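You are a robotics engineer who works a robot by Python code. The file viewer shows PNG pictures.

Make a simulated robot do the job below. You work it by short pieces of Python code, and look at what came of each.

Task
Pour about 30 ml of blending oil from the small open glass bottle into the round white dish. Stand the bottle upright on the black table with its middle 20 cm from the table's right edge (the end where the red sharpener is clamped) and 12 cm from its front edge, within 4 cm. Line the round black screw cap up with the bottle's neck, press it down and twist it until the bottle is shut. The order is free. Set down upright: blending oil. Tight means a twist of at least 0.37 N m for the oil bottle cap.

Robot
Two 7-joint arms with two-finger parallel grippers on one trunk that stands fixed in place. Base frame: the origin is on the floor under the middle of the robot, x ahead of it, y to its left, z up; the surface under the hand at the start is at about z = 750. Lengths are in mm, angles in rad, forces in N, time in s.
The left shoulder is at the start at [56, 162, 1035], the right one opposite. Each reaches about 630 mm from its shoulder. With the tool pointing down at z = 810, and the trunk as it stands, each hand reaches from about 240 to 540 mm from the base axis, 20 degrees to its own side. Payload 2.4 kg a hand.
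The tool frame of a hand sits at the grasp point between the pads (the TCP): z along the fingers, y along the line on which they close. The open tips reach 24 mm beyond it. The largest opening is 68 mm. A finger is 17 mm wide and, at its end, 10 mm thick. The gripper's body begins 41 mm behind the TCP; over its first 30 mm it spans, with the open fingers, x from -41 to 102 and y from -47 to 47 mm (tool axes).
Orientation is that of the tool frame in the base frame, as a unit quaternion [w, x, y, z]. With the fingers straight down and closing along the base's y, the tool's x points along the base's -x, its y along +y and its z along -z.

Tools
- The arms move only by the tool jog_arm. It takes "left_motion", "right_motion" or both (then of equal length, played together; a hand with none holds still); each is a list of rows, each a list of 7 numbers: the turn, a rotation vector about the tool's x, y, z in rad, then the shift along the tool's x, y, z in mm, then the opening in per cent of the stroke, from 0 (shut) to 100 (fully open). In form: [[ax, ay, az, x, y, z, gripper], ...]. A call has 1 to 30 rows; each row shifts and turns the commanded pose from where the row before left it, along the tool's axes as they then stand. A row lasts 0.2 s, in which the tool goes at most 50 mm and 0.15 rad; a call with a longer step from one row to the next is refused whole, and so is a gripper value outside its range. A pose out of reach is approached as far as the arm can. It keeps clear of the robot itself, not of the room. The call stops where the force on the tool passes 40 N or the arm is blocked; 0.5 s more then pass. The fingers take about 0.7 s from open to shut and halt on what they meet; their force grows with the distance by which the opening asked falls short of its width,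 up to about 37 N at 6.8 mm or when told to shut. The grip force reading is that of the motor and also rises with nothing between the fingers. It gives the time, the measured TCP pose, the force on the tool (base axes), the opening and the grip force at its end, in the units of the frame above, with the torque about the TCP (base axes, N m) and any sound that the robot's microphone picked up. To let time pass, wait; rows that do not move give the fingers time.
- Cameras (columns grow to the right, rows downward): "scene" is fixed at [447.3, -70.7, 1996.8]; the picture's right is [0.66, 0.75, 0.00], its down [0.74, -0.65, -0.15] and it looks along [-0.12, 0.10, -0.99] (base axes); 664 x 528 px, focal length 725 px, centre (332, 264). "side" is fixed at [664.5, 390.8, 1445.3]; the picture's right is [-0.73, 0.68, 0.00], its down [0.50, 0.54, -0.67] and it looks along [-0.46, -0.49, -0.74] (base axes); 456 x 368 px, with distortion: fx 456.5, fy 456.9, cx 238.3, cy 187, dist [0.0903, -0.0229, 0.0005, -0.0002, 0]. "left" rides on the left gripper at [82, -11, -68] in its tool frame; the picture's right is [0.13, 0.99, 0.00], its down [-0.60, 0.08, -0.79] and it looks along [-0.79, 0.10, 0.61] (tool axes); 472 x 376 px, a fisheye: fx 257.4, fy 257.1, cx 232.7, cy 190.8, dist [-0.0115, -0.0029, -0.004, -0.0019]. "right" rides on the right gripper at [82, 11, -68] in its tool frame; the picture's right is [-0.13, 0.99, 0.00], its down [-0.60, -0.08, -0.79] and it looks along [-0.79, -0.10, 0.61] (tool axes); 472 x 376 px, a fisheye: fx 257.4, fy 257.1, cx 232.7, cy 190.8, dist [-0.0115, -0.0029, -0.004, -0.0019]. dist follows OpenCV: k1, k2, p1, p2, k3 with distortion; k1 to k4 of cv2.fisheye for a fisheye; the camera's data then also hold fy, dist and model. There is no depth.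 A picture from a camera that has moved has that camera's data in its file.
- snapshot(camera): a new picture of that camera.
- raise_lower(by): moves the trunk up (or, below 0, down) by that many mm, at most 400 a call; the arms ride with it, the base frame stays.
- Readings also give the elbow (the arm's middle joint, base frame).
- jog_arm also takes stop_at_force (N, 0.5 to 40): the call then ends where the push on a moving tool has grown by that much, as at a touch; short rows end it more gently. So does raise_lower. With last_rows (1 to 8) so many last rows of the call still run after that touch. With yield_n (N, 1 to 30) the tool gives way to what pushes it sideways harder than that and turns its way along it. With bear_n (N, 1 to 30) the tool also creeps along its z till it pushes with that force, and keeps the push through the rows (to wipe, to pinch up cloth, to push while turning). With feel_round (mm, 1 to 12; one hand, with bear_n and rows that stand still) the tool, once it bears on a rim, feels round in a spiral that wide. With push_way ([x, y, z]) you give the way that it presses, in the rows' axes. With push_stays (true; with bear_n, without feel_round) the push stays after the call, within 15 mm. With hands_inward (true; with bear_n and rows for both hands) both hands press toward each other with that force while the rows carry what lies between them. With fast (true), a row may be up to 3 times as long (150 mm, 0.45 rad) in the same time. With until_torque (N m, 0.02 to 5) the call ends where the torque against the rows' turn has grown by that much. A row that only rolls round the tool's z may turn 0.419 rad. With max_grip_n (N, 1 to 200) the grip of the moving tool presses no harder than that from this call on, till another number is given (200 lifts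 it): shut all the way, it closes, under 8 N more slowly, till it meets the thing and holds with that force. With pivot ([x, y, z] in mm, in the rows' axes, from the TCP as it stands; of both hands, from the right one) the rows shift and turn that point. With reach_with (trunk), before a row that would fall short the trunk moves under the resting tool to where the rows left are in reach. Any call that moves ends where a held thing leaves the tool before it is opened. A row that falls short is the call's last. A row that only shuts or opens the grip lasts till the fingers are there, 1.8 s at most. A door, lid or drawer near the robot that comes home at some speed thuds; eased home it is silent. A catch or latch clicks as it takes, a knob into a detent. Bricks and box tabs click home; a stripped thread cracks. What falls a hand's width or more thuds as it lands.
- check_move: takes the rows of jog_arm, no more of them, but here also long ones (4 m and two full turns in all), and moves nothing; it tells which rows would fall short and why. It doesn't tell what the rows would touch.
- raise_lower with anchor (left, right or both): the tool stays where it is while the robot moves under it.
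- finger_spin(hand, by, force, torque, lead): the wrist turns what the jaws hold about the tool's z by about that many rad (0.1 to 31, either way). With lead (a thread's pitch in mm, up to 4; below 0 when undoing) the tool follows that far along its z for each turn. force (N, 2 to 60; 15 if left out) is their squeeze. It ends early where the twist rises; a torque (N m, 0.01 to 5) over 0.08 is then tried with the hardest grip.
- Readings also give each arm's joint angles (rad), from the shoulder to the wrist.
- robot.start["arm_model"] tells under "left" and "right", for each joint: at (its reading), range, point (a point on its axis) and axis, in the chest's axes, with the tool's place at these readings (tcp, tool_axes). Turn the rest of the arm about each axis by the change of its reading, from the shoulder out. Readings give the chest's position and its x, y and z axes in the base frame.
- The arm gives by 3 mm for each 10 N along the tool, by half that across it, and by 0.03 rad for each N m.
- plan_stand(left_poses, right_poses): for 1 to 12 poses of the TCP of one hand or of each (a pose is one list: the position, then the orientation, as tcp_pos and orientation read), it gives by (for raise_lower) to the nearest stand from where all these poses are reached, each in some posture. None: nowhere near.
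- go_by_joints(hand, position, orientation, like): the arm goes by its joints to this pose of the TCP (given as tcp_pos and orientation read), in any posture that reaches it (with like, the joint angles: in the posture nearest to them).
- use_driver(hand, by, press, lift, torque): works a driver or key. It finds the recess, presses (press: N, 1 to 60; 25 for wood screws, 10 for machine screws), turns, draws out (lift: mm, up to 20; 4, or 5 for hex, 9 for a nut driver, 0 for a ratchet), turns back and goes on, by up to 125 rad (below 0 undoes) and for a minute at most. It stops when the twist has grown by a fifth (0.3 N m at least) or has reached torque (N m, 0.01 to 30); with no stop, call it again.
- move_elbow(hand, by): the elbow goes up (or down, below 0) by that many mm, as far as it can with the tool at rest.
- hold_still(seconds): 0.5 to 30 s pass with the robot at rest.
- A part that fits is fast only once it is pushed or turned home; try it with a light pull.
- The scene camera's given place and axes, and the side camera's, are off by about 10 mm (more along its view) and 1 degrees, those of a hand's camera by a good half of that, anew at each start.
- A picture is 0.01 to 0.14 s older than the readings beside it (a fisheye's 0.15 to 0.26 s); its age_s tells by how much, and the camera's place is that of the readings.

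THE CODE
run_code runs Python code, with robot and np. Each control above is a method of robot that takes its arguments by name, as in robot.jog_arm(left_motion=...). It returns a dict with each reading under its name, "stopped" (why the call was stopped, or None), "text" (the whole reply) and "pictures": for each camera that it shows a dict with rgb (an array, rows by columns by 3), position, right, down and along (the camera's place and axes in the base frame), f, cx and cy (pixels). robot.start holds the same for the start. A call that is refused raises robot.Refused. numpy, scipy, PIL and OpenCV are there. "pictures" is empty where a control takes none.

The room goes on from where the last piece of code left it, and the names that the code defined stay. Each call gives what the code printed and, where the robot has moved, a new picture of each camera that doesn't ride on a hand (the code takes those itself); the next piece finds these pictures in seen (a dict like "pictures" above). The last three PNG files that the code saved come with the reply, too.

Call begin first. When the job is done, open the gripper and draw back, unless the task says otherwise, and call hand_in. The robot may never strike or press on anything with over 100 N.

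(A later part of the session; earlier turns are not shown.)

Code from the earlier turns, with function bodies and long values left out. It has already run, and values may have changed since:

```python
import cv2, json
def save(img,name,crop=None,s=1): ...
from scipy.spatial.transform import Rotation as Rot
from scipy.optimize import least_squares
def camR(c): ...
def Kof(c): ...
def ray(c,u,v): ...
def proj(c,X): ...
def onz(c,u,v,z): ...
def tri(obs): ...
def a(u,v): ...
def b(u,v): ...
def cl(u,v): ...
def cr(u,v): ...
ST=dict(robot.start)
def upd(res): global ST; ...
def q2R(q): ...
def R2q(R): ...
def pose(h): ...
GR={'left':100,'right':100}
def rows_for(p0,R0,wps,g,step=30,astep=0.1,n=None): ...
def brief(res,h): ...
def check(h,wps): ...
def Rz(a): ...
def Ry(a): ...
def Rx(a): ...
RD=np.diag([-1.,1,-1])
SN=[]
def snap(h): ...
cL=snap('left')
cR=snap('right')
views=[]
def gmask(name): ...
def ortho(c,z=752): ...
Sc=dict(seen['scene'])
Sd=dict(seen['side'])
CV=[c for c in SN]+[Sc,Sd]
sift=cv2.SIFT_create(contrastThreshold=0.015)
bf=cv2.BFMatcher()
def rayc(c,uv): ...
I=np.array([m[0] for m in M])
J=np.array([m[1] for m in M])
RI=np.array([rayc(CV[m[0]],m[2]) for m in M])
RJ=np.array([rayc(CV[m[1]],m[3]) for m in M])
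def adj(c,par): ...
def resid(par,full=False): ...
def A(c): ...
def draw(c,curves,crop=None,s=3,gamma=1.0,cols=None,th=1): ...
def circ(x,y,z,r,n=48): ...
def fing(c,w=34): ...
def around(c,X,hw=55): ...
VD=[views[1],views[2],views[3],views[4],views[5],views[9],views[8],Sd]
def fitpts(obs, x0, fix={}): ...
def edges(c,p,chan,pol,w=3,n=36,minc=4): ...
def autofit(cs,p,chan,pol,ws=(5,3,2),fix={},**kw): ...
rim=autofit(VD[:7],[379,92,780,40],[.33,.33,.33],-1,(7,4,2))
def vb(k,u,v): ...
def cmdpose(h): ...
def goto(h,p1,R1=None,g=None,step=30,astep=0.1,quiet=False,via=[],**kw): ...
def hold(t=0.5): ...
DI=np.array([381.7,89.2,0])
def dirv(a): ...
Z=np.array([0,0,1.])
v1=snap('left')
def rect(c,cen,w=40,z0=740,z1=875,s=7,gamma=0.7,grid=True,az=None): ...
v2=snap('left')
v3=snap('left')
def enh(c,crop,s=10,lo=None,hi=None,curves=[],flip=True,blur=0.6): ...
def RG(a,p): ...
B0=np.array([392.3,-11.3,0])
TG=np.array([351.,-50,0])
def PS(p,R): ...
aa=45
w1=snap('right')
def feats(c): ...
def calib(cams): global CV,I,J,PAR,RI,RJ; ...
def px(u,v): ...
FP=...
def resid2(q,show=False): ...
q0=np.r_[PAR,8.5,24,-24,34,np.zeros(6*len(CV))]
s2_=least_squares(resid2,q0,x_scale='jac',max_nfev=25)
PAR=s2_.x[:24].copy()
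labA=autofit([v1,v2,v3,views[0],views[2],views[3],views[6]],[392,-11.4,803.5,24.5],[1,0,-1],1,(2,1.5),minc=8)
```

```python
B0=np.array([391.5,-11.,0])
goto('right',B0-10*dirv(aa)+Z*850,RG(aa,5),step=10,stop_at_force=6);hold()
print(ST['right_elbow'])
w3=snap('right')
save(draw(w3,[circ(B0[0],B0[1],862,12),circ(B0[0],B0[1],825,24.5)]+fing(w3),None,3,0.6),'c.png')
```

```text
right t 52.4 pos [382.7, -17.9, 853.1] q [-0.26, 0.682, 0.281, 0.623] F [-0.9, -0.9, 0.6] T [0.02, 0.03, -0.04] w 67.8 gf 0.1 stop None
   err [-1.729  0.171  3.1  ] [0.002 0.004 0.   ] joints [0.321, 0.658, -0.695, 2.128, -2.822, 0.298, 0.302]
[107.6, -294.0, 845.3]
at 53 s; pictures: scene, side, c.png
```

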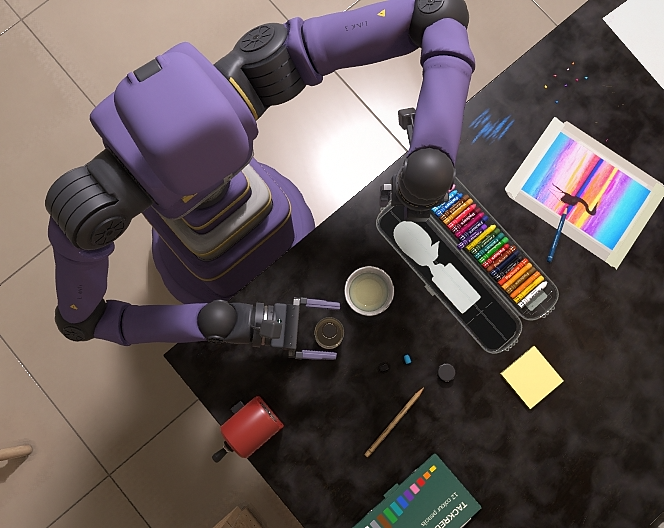

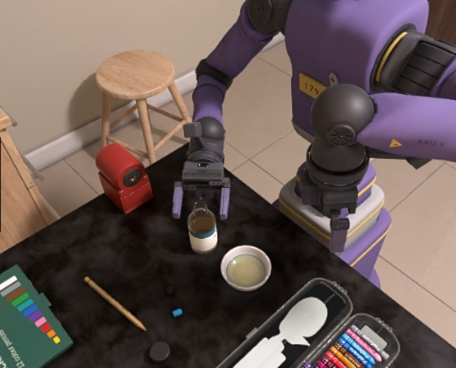

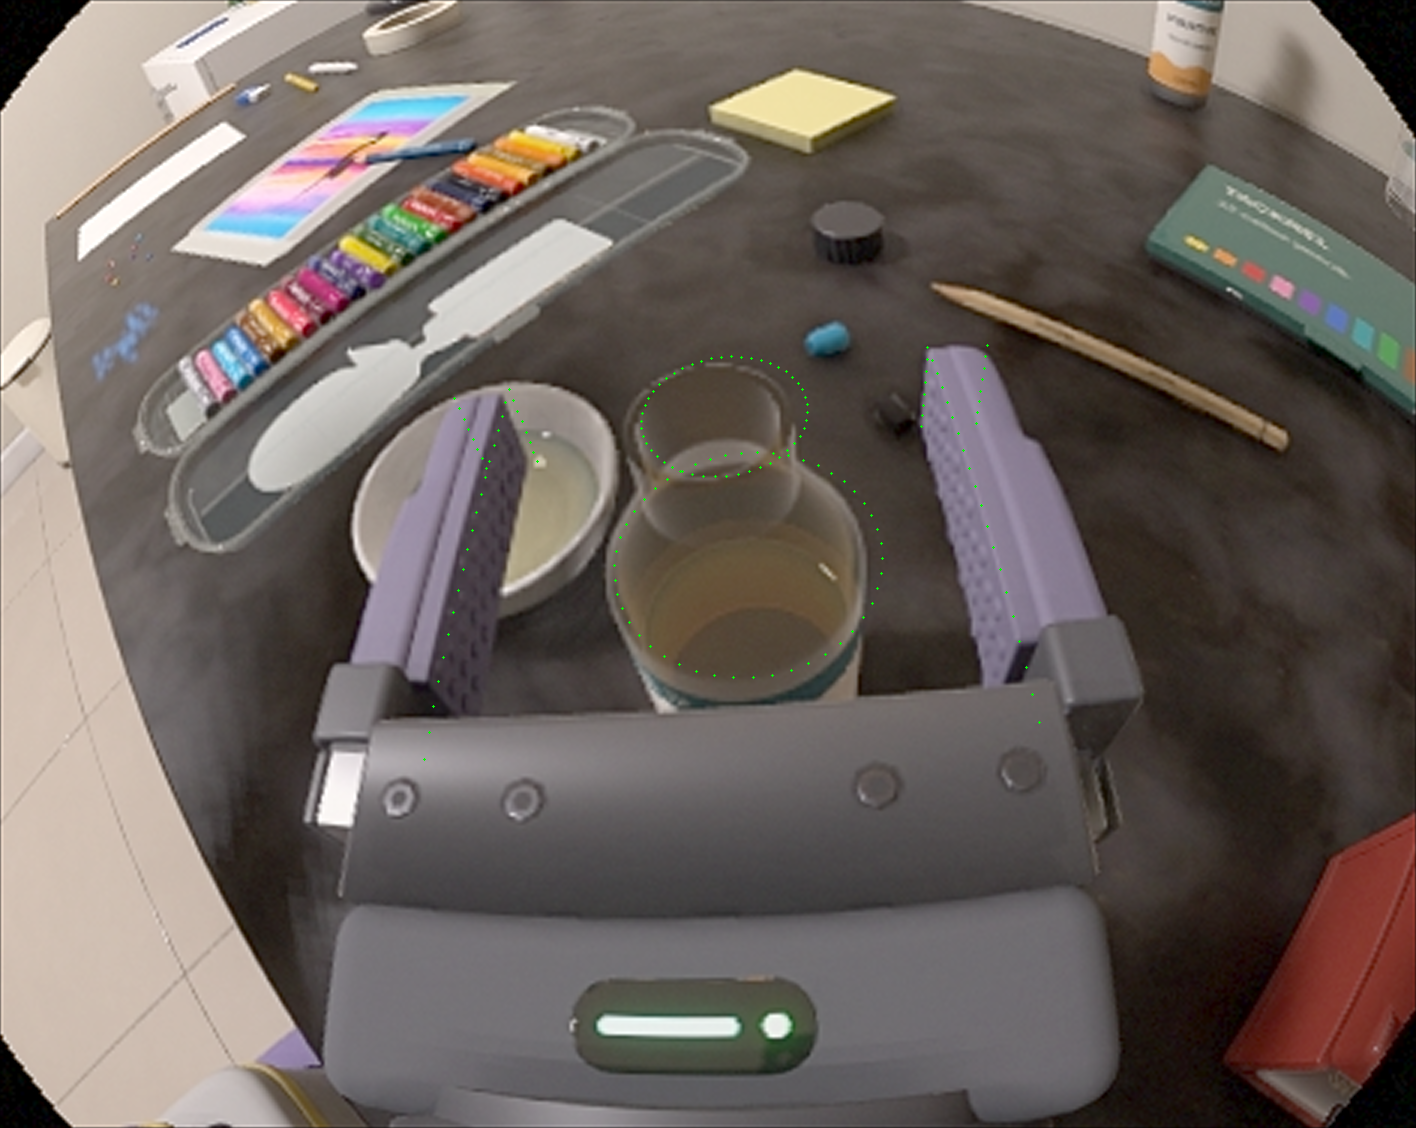

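```python
e_=np.array([-np.sin(np.radians(aa)),np.cos(np.radians(aa)),0])
PG=B0-8*dirv(aa)+e_*0.3+Z*802
goto('right',PG,RG(aa,5),step=8,stop_at_force=5)
res=hold(20);print(res['text'])
tare=np.array(res['right_force']),np.array(res['right_ft_torque'])
w4=snap('right')
save(draw(w4,[circ(B0[0],B0[1],862,12),circ(B0[0],B0[1],825,24.5),circ(B0[0],B0[1],796,22.3)]+fing(w4),None,3,0.6),'c.png')
```

```text
right t 55.2 pos [385.5, -16.8, 805.1] q [-0.261, 0.681, 0.281, 0.624] F [0.0, 0.2, 0.1] T [-0.04, 0.02, 0.0] w 67.8 gf 0.0 stop None
   err [-0.131 -0.355  3.1  ] [0.005 0.002 0.002] joints [0.271, 0.6, -0.728, 1.934, -2.684, 0.115, 0.07]
clock: 75.2
left_tcp_pos: [329.3, 199.1, 979.2]
left_orientation: [-0.039, 0.344, 0.938, 0.013]
left_force: [-0.3, 0.1, -0.2]
left_mean force: [-0.03, 0.0, -0.02]
left_ft_torque: [0.0, -0.01, 0.03]
left_grip_width: 68.2
left_grasp_force: 0.0
left_joint angles: [2.349, 0.995, -1.906, 1.953, 1.974, -1.719, 0.215]
left_elbow: [179.7, 349.0, 1120.8]
right_tcp_pos: [385.5, -16.8, 805.1]
right_orientation: [-0.26, 0.682, 0.281, 0.623]
right_force: [-0.2, 0.0, 0.2]
right_mean force: [-0.02, 0.01, -0.02]
right_ft_torque: [0.0, 0.01, 0.01]
right_grip_width: 67.8
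right_grasp_force: 0.0
right_joint angles: [0.271, 0.6, -0.728, 1.934, -2.684, 0.117, 0.072]
right_elbow: [100.7, -283.1, 836.1]
trunk travel left (down, up): [-254.0, 595.0]
chest position: [40.8, 0.2, 1040.6]
chest axes: [[0.989, -0.0001, -0.1481], [0.0, 1.0, -0.0006], [0.1481, 0.0006, 0.989]]
at 75 s; pictures: scene, side, c.png
```

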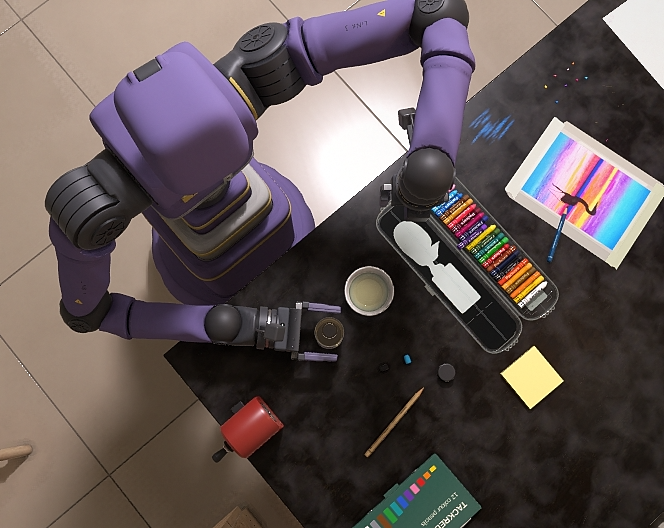

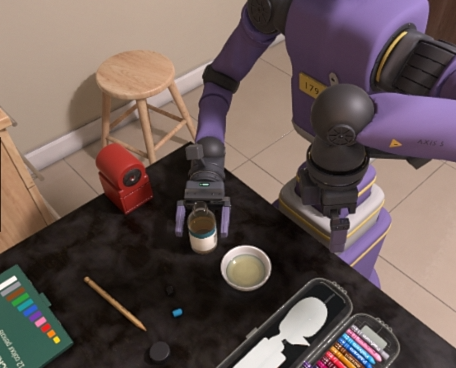

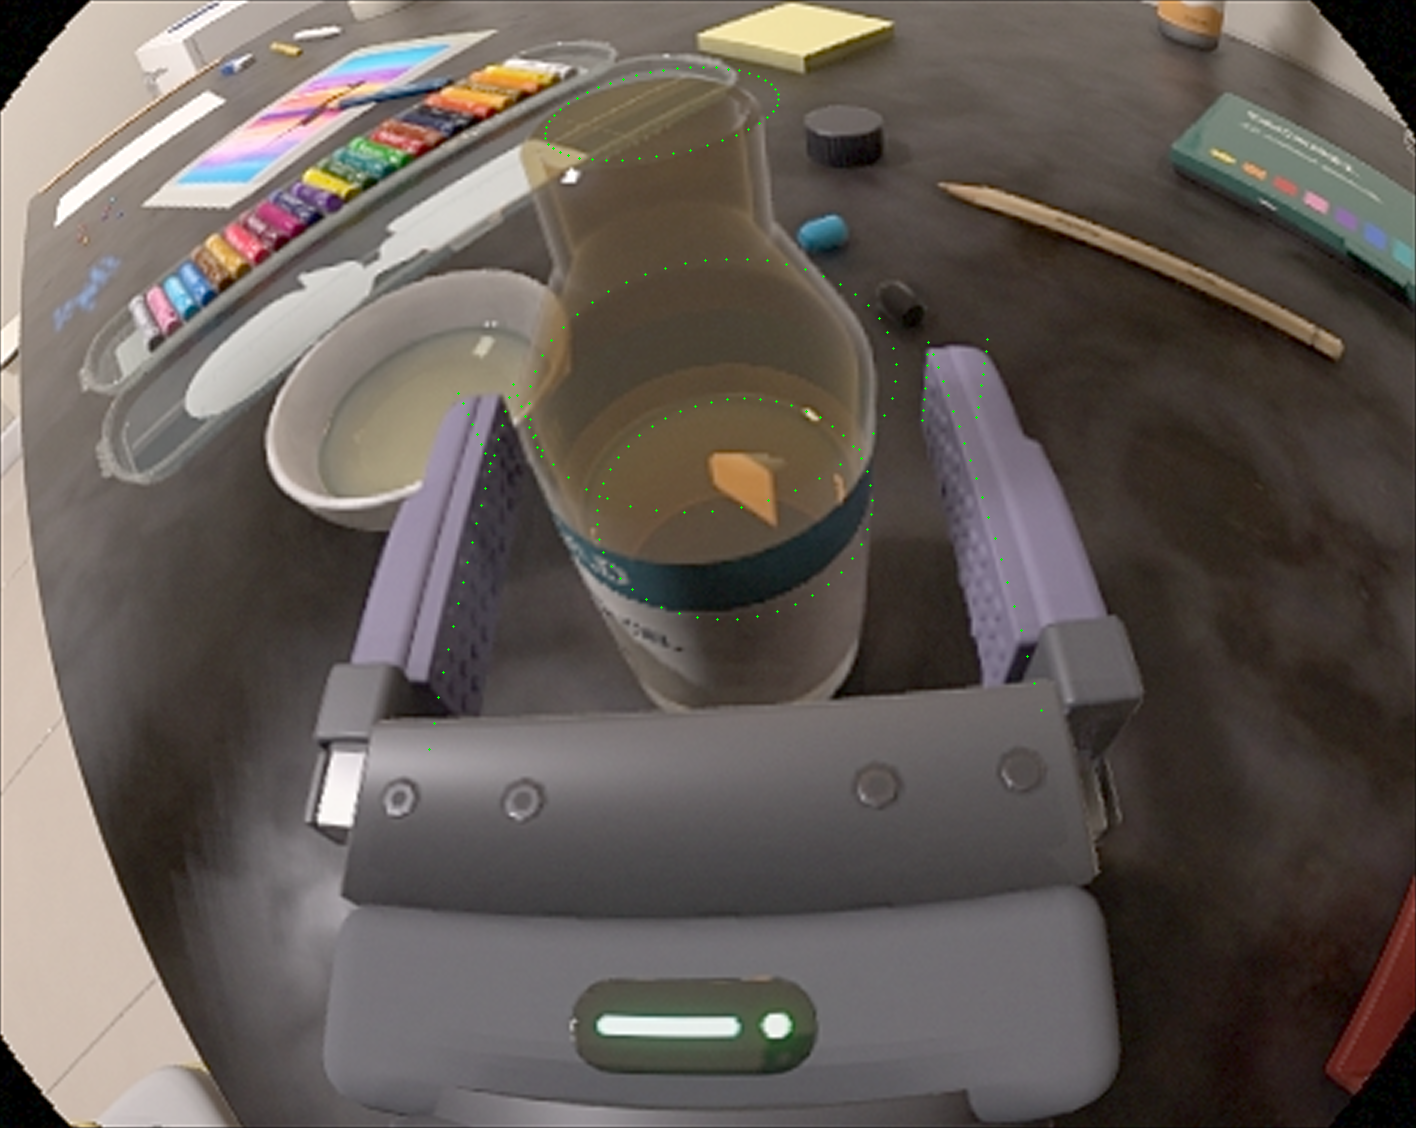

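```python
def grip(h,gs,**kw):
    GR[h]=gs[-1]
    res=upd(robot.jog_arm(**{h+'_motion':[[0,0,0,0,0,0,float(g)] for g in gs]},**kw));brief(res,h);return res
PG=PG+e_*1.0-Z*2
goto('right',PG,RG(aa,5),step=3,stop_at_force=5)
grip('right',[90,82,77,72,67,62,55,0,0,0])
hold(1)
pg,Rg=pose('right');w5=snap('right');print(ST['right_mean force'])
goto('right',PG+Z*25,RG(aa,5),step=5)
W0=[]
for i in range(3):
    res=hold(30);W0.append(res['right_mean force'])
print(W0);brief(res,'right')
w6=snap('right')
save(np.hstack([draw(v,[],(140,0,340,250),4,0.6) for v in (w5,w6)]),'c.png')
```

```text
right t 75.8 pos [385.2, -16.3, 800.7] q [-0.261, 0.681, 0.282, 0.623] F [-0.5, 0.4, 0.1] T [-0.04, 0.02, 0.01] w 67.8 gf 0.1 stop None
   err [ 0.276 -0.562  0.7  ] [0.003 0.003 0.004] joints [0.265, 0.593, -0.728, 1.929, -2.688, 0.112, 0.066]
right t 78.7 pos [385.6, -16.2, 800.4] q [-0.26, 0.683, 0.281, 0.623] F [-0.4, 0.3, 0.0] T [-0.02, -0.02, -0.02] w 46.3 gf 36.2 stop None
[-0.34, -0.13, 0.15]
right t 81.2 pos [385.0, -14.9, 826.1] q [-0.261, 0.682, 0.281, 0.623] F [-0.6, 0.8, -1.0] T [0.01, 0.0, -0.04] w 46.3 gf 22.0 stop None
   err [0.076 0.838 1.1  ] [0.004 0.005 0.002] joints [0.236, 0.562, -0.634, 2.025, -2.541, 0.239, -0.087]
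[[-0.02, 0.03, 0.01], [0.0, -0.01, 0.01], [-0.03, 0.0, -0.02]]
right t 171.2 pos [386.0, -15.7, 827.0] q [-0.259, 0.683, 0.28, 0.623] F [0.3, 0.5, 0.0] T [-0.01, -0.03, 0.01] w 46.7 gf 37.1 stop None
at 171 s; pictures: scene, side, c.png
```

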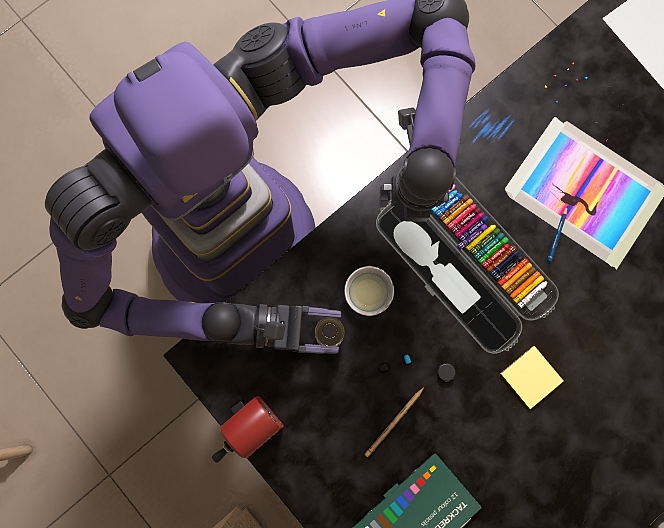

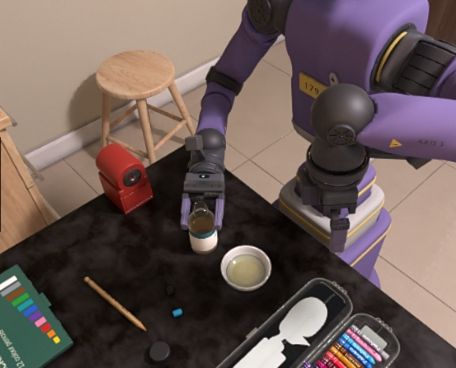

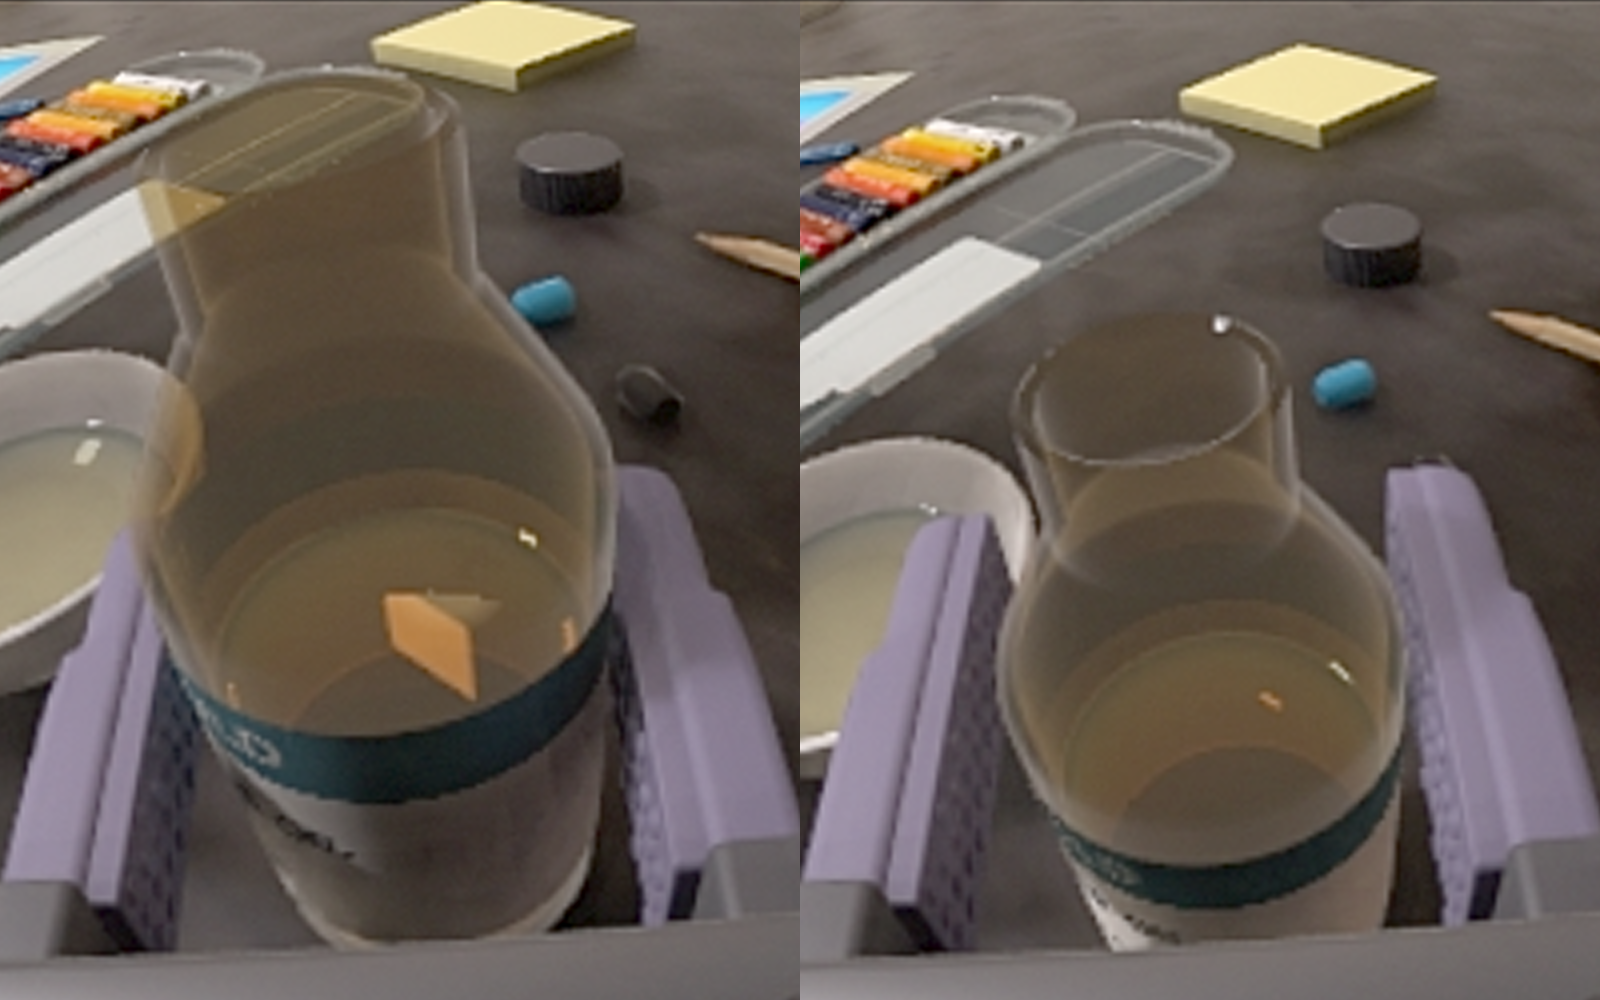

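```python
print(res['text'])
w7=snap('left')
def bcurves(x,y,z0=750): return [circ(x,y,z0+112,12),circ(x,y,z0+75,24.5),circ(x,y,z0+52.5,24.5),circ(x,y,z0+1,24)]
save(np.hstack([draw(w6,bcurves(391,-10)+fing(w6,23.3),(140,40,340,260),4,0.6),draw(dict(seen['side'],name='side'),bcurves(391,-10),(160,160,248,270),8,0.6)]),'c.png')
save(np.hstack([draw(dict(seen['scene'],name='scene'),[],(270,290,370,370),8,0.6),draw(Sc,[],(270,290,370,370),8,0.6)]),'b.png')
```

```text
clock: 171.2
left_tcp_pos: [329.3, 199.1, 979.2]
left_orientation: [-0.039, 0.344, 0.938, 0.013]
left_force: [0.4, -0.8, -1.0]
left_mean force: [0.04, 0.01, -0.01]
left_ft_torque: [0.02, -0.01, 0.0]
left_grip_width: 68.2
left_grasp_force: 0.0
left_joint angles: [2.351, 0.995, -1.906, 1.953, 1.976, -1.719, 0.215]
left_elbow: [179.7, 349.0, 1120.8]
right_tcp_pos: [386.0, -15.7, 827.0]
right_orientation: [-0.259, 0.683, 0.28, 0.623]
right_force: [0.3, 0.5, 0.0]
right_mean force: [-0.03, 0.0, -0.02]
right_ft_torque: [-0.01, -0.03, 0.01]
right_grip_width: 46.7
right_grasp_force: 37.1
right_joint angles: [0.239, 0.564, -0.634, 2.025, -2.539, 0.241, -0.086]
right_elbow: [95.9, -277.1, 831.3]
trunk travel left (down, up): [-254.0, 595.0]
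chest position: [40.9, 0.3, 1040.5]
chest axes: [[0.9889, -0.0001, -0.1483], [0.0, 1.0, -0.0006], [0.1483, 0.0006, 0.9889]]
at 171 s; pictures: c.png, b.png
```

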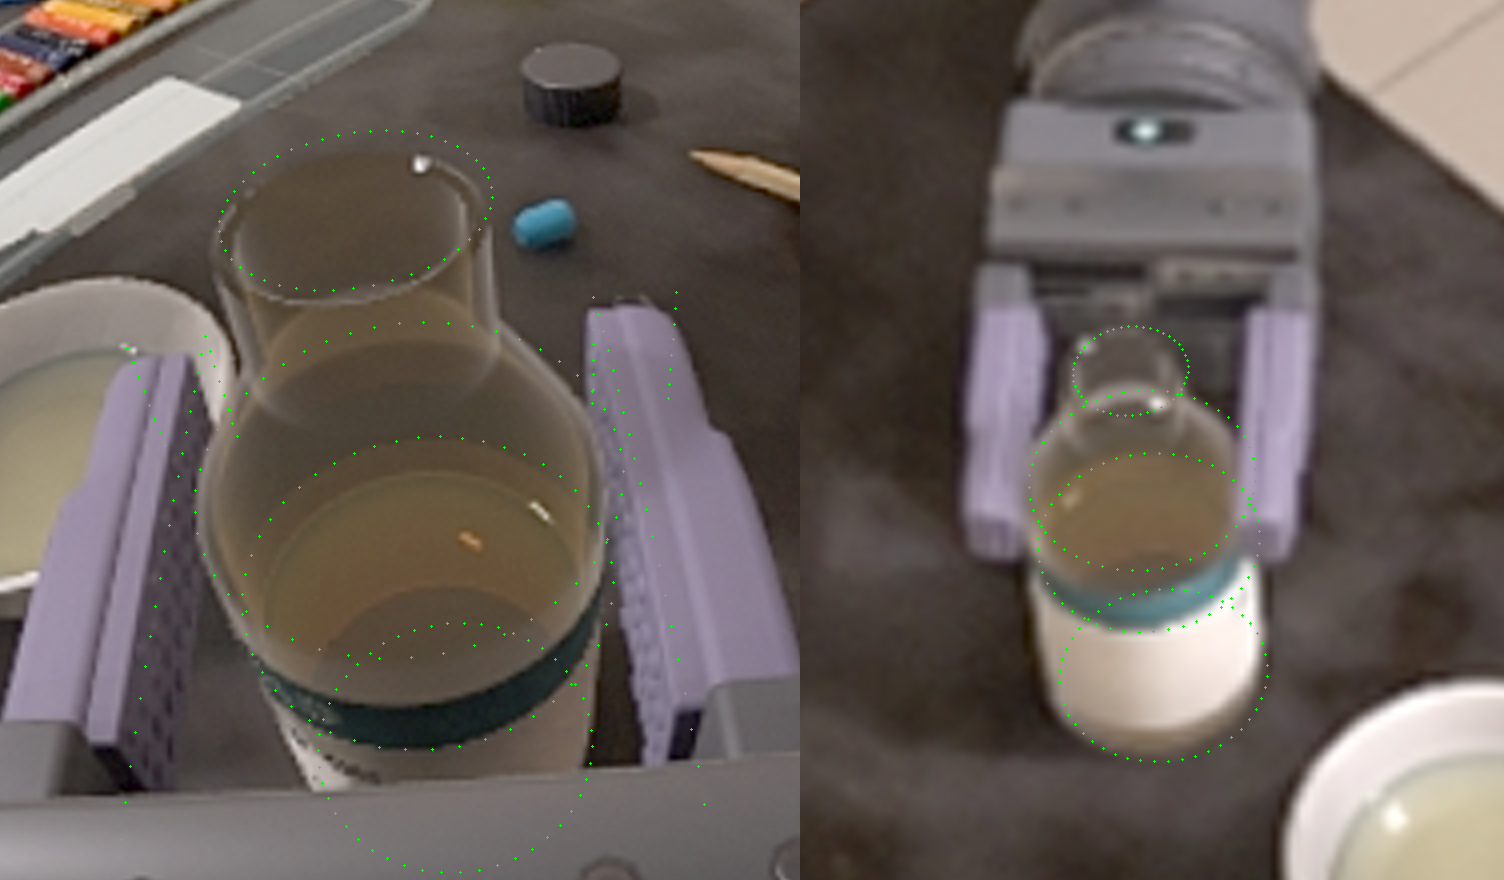

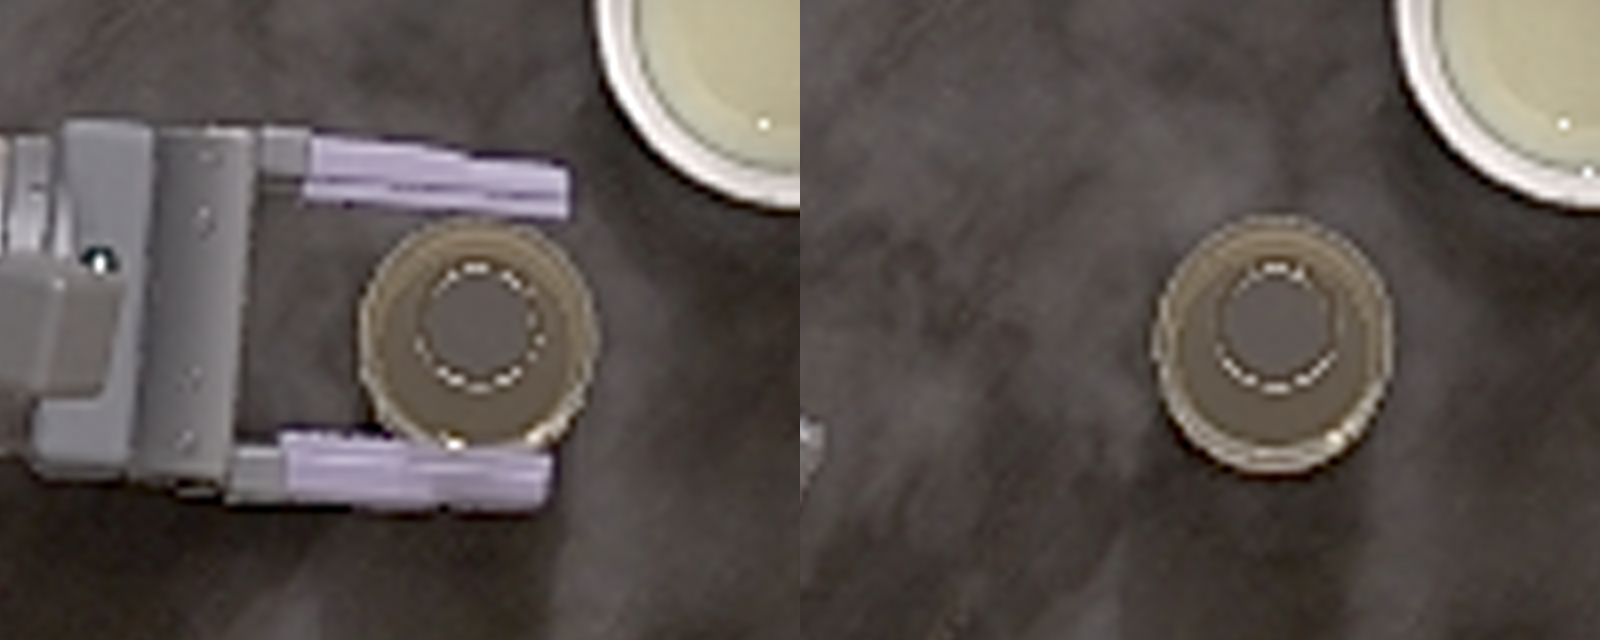

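```python
grip('right',[75,85,100,100])
goto('right',PG-Z*1,RG(aa,5),step=6,stop_at_force=5)
grip('right',[90,82,77,72,67,62,55,0,0,0])
hold(1);print(ST['right_mean force'])
pg,Rg=pose('right');w5=snap('right')
for dz in (1,3,5,8):
    goto('right',PG+Z*dz,RG(aa,5),step=2)
    r_=hold(2);print('  mean',r_['right_mean force'],r_['right_grasp_force'],r_['right_grip_width'],r_['right_tcp_pos'])
w6=snap('right')
save(np.hstack([draw(v,[],(140,0,340,250),4,0.6) for v in (w5,w6)]),'c.png')
```

```text
right t 172.7 pos [384.8, -14.7, 825.1] q [-0.261, 0.681, 0.28, 0.624] F [0.2, -0.2, -0.3] T [0.0, 0.02, 0.02] w 68.1 gf 0.0 stop None
right t 174.1 pos [387.3, -14.9, 799.9] q [-0.262, 0.68, 0.281, 0.624] F [-0.1, -0.5, 0.1] T [-0.04, 0.03, -0.01] w 68.1 gf 0.1 stop None
   err [2.376 0.838 0.9  ] [0.007 0.001 0.004] joints [0.257, 0.576, -0.71, 1.915, -2.512, 0.11, -0.122]
right t 176.9 pos [386.9, -15.1, 799.6] q [-0.259, 0.682, 0.283, 0.623] F [0.2, -0.1, -0.5] T [-0.03, -0.01, 0.02] w 46.2 gf 36.2 stop None
[0.06, -0.13, -0.07]
right t 178.4 pos [385.9, -14.1, 802.5] q [-0.258, 0.683, 0.283, 0.623] F [0.1, 0.5, -1.0] T [-0.01, 0.04, 0.02] w 46.2 gf 36.5 stop None
   err [0.976 1.638 1.5  ] [-0.003  0.003  0.   ] joints [0.25, 0.572, -0.696, 1.93, -2.519, 0.134, -0.126]
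  mean [-0.04, -0.17, -0.54] 36.0 46.2 [385.9, -14.1, 802.5]
right t 181.0 pos [386.0, -14.9, 805.1] q [-0.258, 0.682, 0.283, 0.623] F [0.5, -0.4, -1.3] T [-0.02, -0.01, -0.02] w 46.2 gf 36.1 stop None
   err [1.076 0.838 2.1  ] [-0.003  0.002  0.001] joints [0.246, 0.569, -0.689, 1.939, -2.519, 0.147, -0.126]
  mean [-0.08, -0.03, -1.39] 36.8 46.2 [386.1, -14.9, 805.0]
right t 183.5 pos [385.9, -15.7, 806.2] q [-0.258, 0.682, 0.283, 0.623] F [0.3, 0.6, -0.7] T [0.0, 0.0, -0.01] w 46.2 gf 36.7 stop None
   err [0.976 0.038 1.2  ] [-0.003  0.002  0.001] joints [0.248, 0.571, -0.686, 1.946, -2.519, 0.154, -0.124]
  mean [-0.11, 0.12, -1.53] 36.0 46.2 [385.8, -15.6, 806.2]
right t 186.3 pos [385.6, -14.3, 810.6] q [-0.258, 0.682, 0.282, 0.623] F [0.2, 0.5, -1.8] T [-0.01, 0.0, 0.01] w 46.2 gf 36.5 stop None
   err [0.676 1.438 2.6  ] [-0.002  0.002 -0.001] joints [0.243, 0.565, -0.674, 1.96, -2.522, 0.171, -0.122]
  mean [-0.04, 0.07, -1.37] 36.6 46.2 [385.7, -14.2, 810.6]
at 188 s; pictures: scene, side, c.png
```

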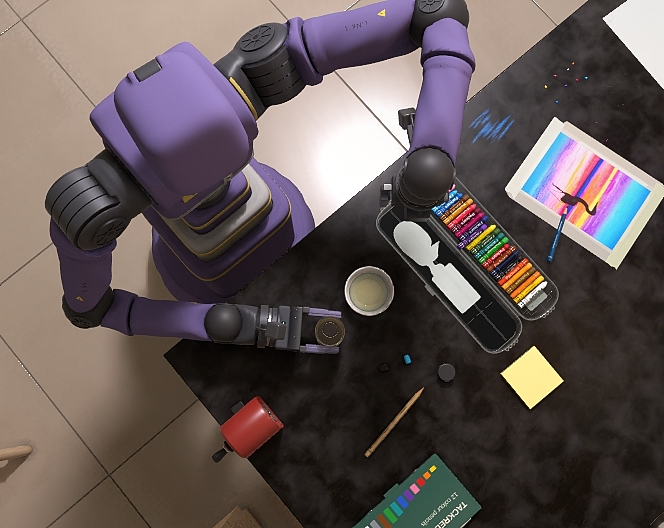

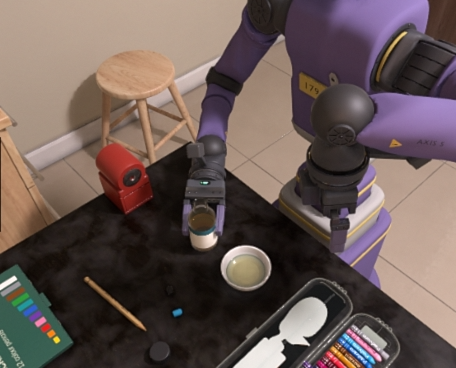

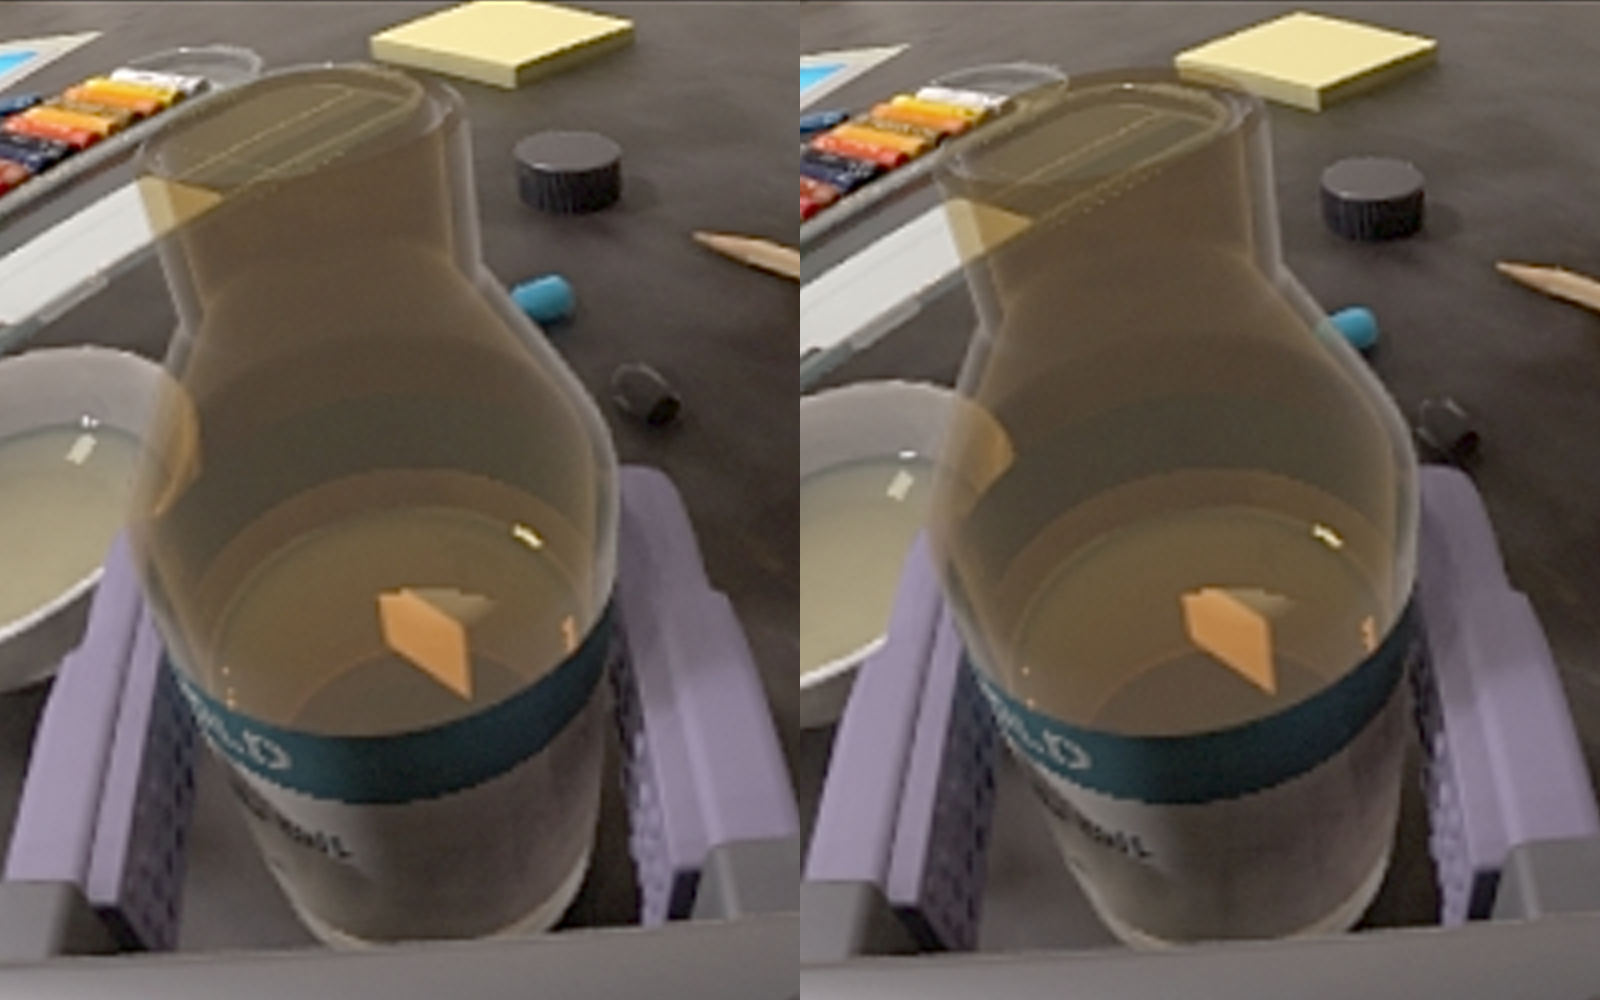

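```python
W0=[]
for i in range(4):
    res=hold(30);W0.append(res['right_mean force'])
print(W0,np.mean(W0,0))
w7=snap('right')
for dz in (12,16,20,25,30):
    goto('right',PG+Z*dz,RG(aa,5),step=2.5)
    r_=hold(2);print('  mean',r_['right_mean force'],r_['right_grasp_force'],r_['right_grip_width'],r_['right_tcp_pos'])
    if r_['right_mean force'][2]>-1: break
w8=snap('right')
save(np.hstack([draw(v,[],(140,0,340,250),4,0.6) for v in (w7,w8)]),'c.png')
```

```text
[[0.04, -0.04, -1.51], [-0.02, 0.04, -1.49], [0.02, 0.03, -1.49], [-0.02, 0.0, -1.46]] [ 0.005  0.007 -1.488]
right t 309.0 pos [384.9, -16.2, 812.7] q [-0.258, 0.682, 0.283, 0.623] F [0.9, 0.6, -1.7] T [-0.05, 0.03, -0.03] w 46.2 gf 36.7 stop None
   err [-0.024 -0.462  0.7  ] [-0.003  0.002  0.001] joints [0.243, 0.571, -0.665, 1.974, -2.519, 0.183, -0.119]
  mean [0.07, 0.02, -1.48] 35.9 46.2 [384.8, -16.2, 812.5]
right t 311.8 pos [386.0, -15.3, 817.5] q [-0.259, 0.682, 0.283, 0.623] F [0.1, 0.3, -2.1] T [-0.03, 0.05, -0.03] w 46.2 gf 36.7 stop None
   err [1.076 0.438 1.5  ] [-0.002  0.002  0.002] joints [0.239, 0.567, -0.653, 1.993, -2.52, 0.206, -0.115]
  mean [0.1, 0.08, -1.52] 36.8 46.2 [386.0, -15.4, 817.5]
right t 314.5 pos [385.3, -14.4, 821.6] q [-0.258, 0.683, 0.283, 0.622] F [0.0, -0.3, -1.2] T [0.01, 0.02, 0.0] w 46.2 gf 36.3 stop None
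   err [0.376 1.338 1.6  ] [-0.004  0.005  0.001] joints [0.236, 0.56, -0.639, 2.009, -2.525, 0.229, -0.113]
  mean [-0.01, -0.13, -1.42] 36.5 46.2 [385.3, -14.3, 821.6]
right t 317.3 pos [384.4, -15.0, 826.2] q [-0.259, 0.682, 0.283, 0.623] F [0.9, 0.2, -1.6] T [0.0, 0.02, 0.01] w 46.2 gf 36.4 stop None
   err [-0.524  0.738  1.2  ] [-0.002  0.002  0.002] joints [0.234, 0.562, -0.628, 2.025, -2.524, 0.243, -0.11]
  mean [0.05, -0.03, -1.29] 36.9 46.2 [384.4, -15.0, 826.0]
right t 319.9 pos [385.2, -16.5, 831.2] q [-0.259, 0.682, 0.283, 0.623] F [-1.3, 0.6, -0.8] T [0.04, 0.0, -0.01] w 46.2 gf 36.5 stop None
   err [ 0.276 -0.762  1.2  ] [-0.002  0.002  0.002] joints [0.232, 0.56, -0.614, 2.047, -2.525, 0.271, -0.105]
  mean [-0.05, 0.03, -1.55] 36.5 46.2 [385.1, -16.5, 831.1]
at 322 s; pictures: scene, side, c.png
```

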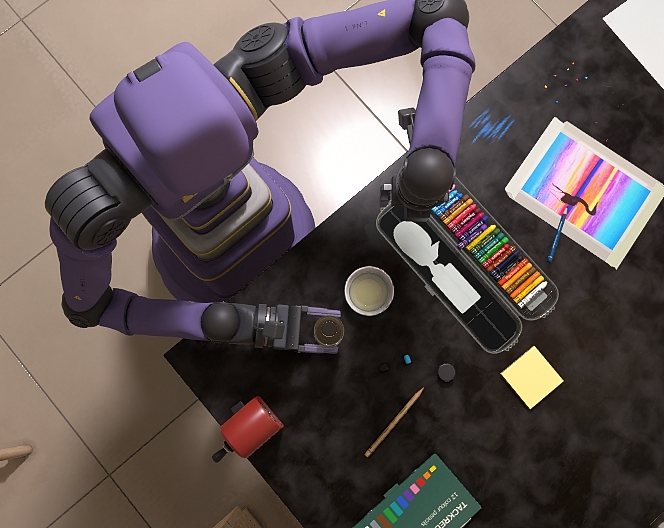

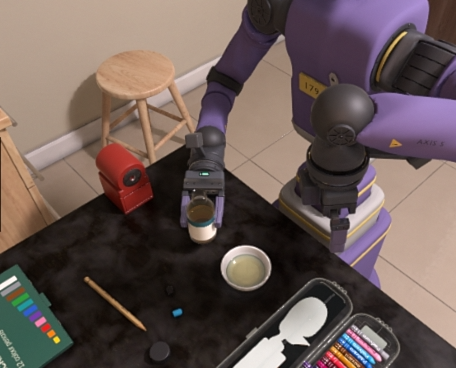

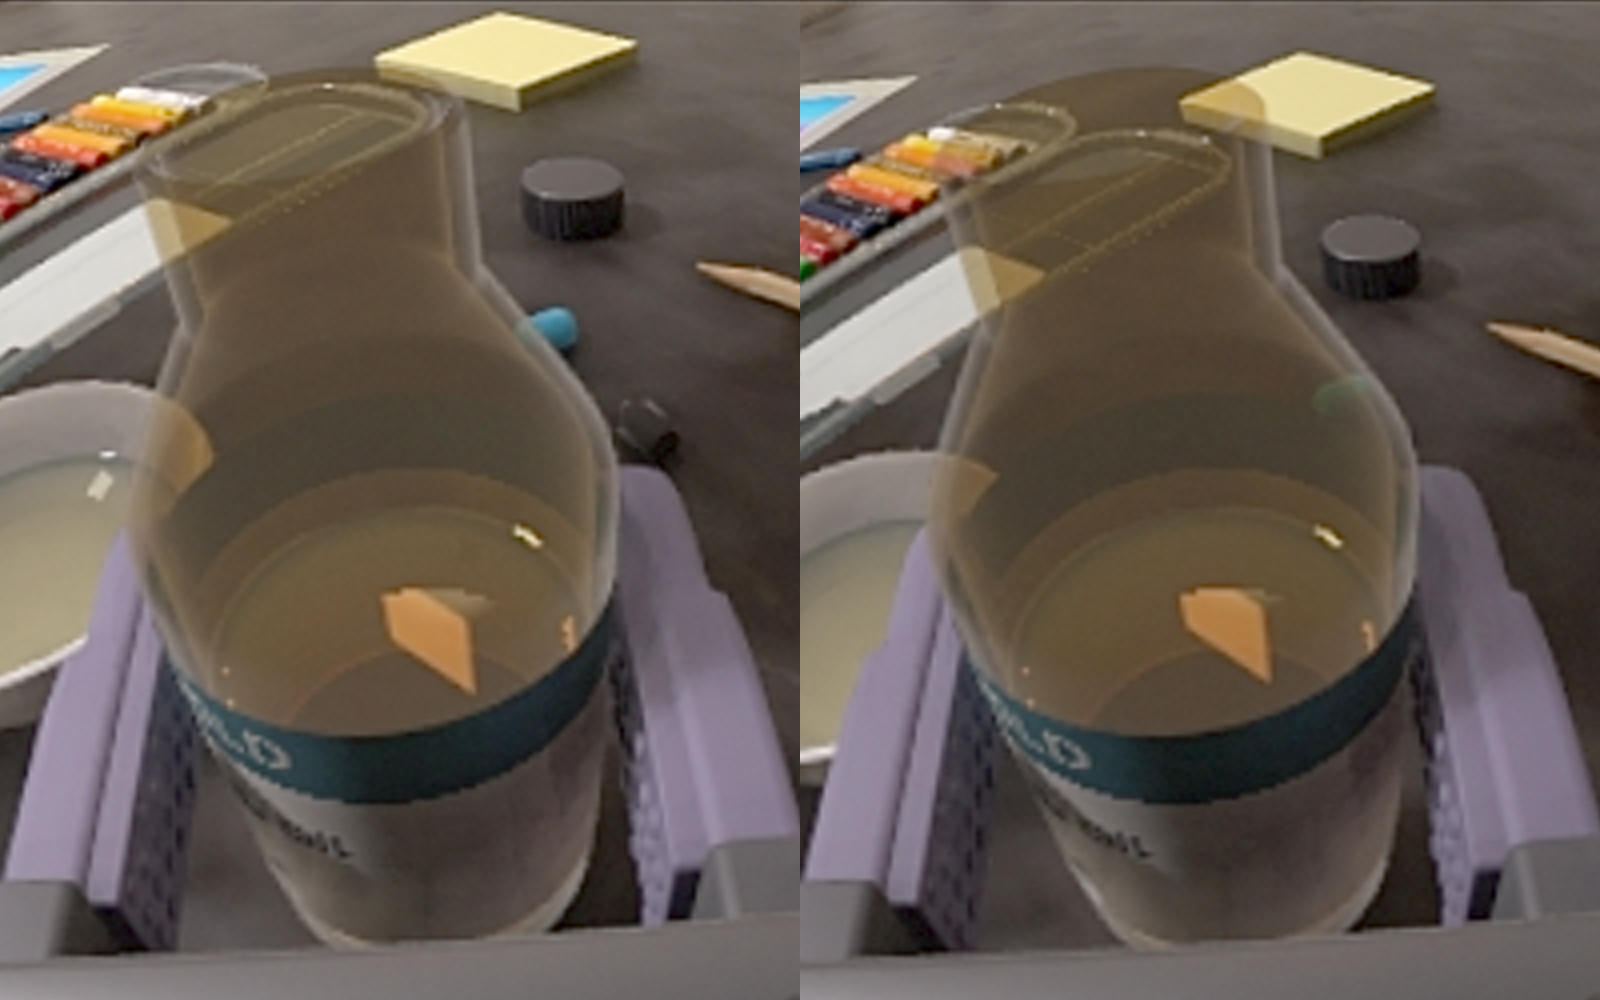

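```python
Bb=Rg.T@(np.array([391.6,-10.3,750])-pg); Bax=Rg.T@Z
print('base in tool',Bb,'axis',Bax)
def bcur(p,R,rs=((112,12),(95,12),(75,24.5),(52.5,24.5),(1,24))):
    ax=R@Bax;b0=p+R@Bb;u=np.cross(ax,R[:,1]);u/=np.linalg.norm(u);v=np.cross(ax,u);t=np.linspace(0,2*np.pi,40,endpoint=False)
    return [b0+ax*h+r*(np.cos(t)[:,None]*u+np.sin(t)[:,None]*v) for h,r in rs]
hh=np.arange(3.5,112,0.25);rr=np.interp(hh,[3.5,75,95,112],[22.3,22.3,9.7,9.7])
def vol(th):
    th=np.radians(th);lev=112*np.cos(th)-9.7*np.sin(th)
    d=np.clip((lev-hh*np.cos(th))/np.sin(th)/rr,-1,1)
    return (rr**2*(np.arccos(-d)+d*np.sqrt(1-d*d))).sum()*0.25/1000
print([(t,round(vol(t),1)) for t in range(74,94)])
Rl=Rz(-40)@Ry(-18)@RD; pl=DI-110*dirv(-40)+Z*850
check('left',[(pl+Z*60,Rl),(pl,Rl)])
goto('left',pl,Rl,via=[(pl+Z*60,Rl)],step=20);hold(1)
o0=snap('left')
save(draw(o0,bcur(*pose('right')),None,3,0.7)[::-1,::-1],'a.png')
save(draw(w8,bcur(w8['tp'],w8['tR']),(140,0,340,250),4,0.6),'b.png')
```

```text
base in tool [-48.795  -0.026  11.153] axis [ 0.996 -0.001 -0.09 ]
[(74, np.float64(96.4)), (75, np.float64(92.6)), (76, np.float64(88.6)), (77, np.float64(84.5)), (78, np.float64(80.2)), (79, np.float64(75.9)), (80, np.float64(71.5)), (81, np.float64(67.1)), (82, np.float64(62.7)), (83, np.float64(58.3)), (84, np.float64(53.9)), (85, np.float64(49.5)), (86, np.float64(45.2)), (87, np.float64(40.9)), (88, np.float64(36.7)), (89, np.float64(32.6)), (90, np.float64(28.7)), (91, np.float64(24.8)), (92, np.float64(21.1)), (93, np.float64(17.6))]
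every row is in reach
left t 323.9 pos [296.3, 159.6, 848.6] q [0.147, 0.338, 0.928, -0.055] F [-0.5, -0.1, -0.9] T [-0.02, -0.01, -0.01] w 68.2 gf 0.1 stop None
   err [-1.135 -0.307 -1.4  ] [-0.003  0.001 -0.001] joints [1.988, 1.264, -2.037, 2.466, 1.292, -1.105, 0.552]
at 325 s; pictures: scene, side, a.png, b.png
```

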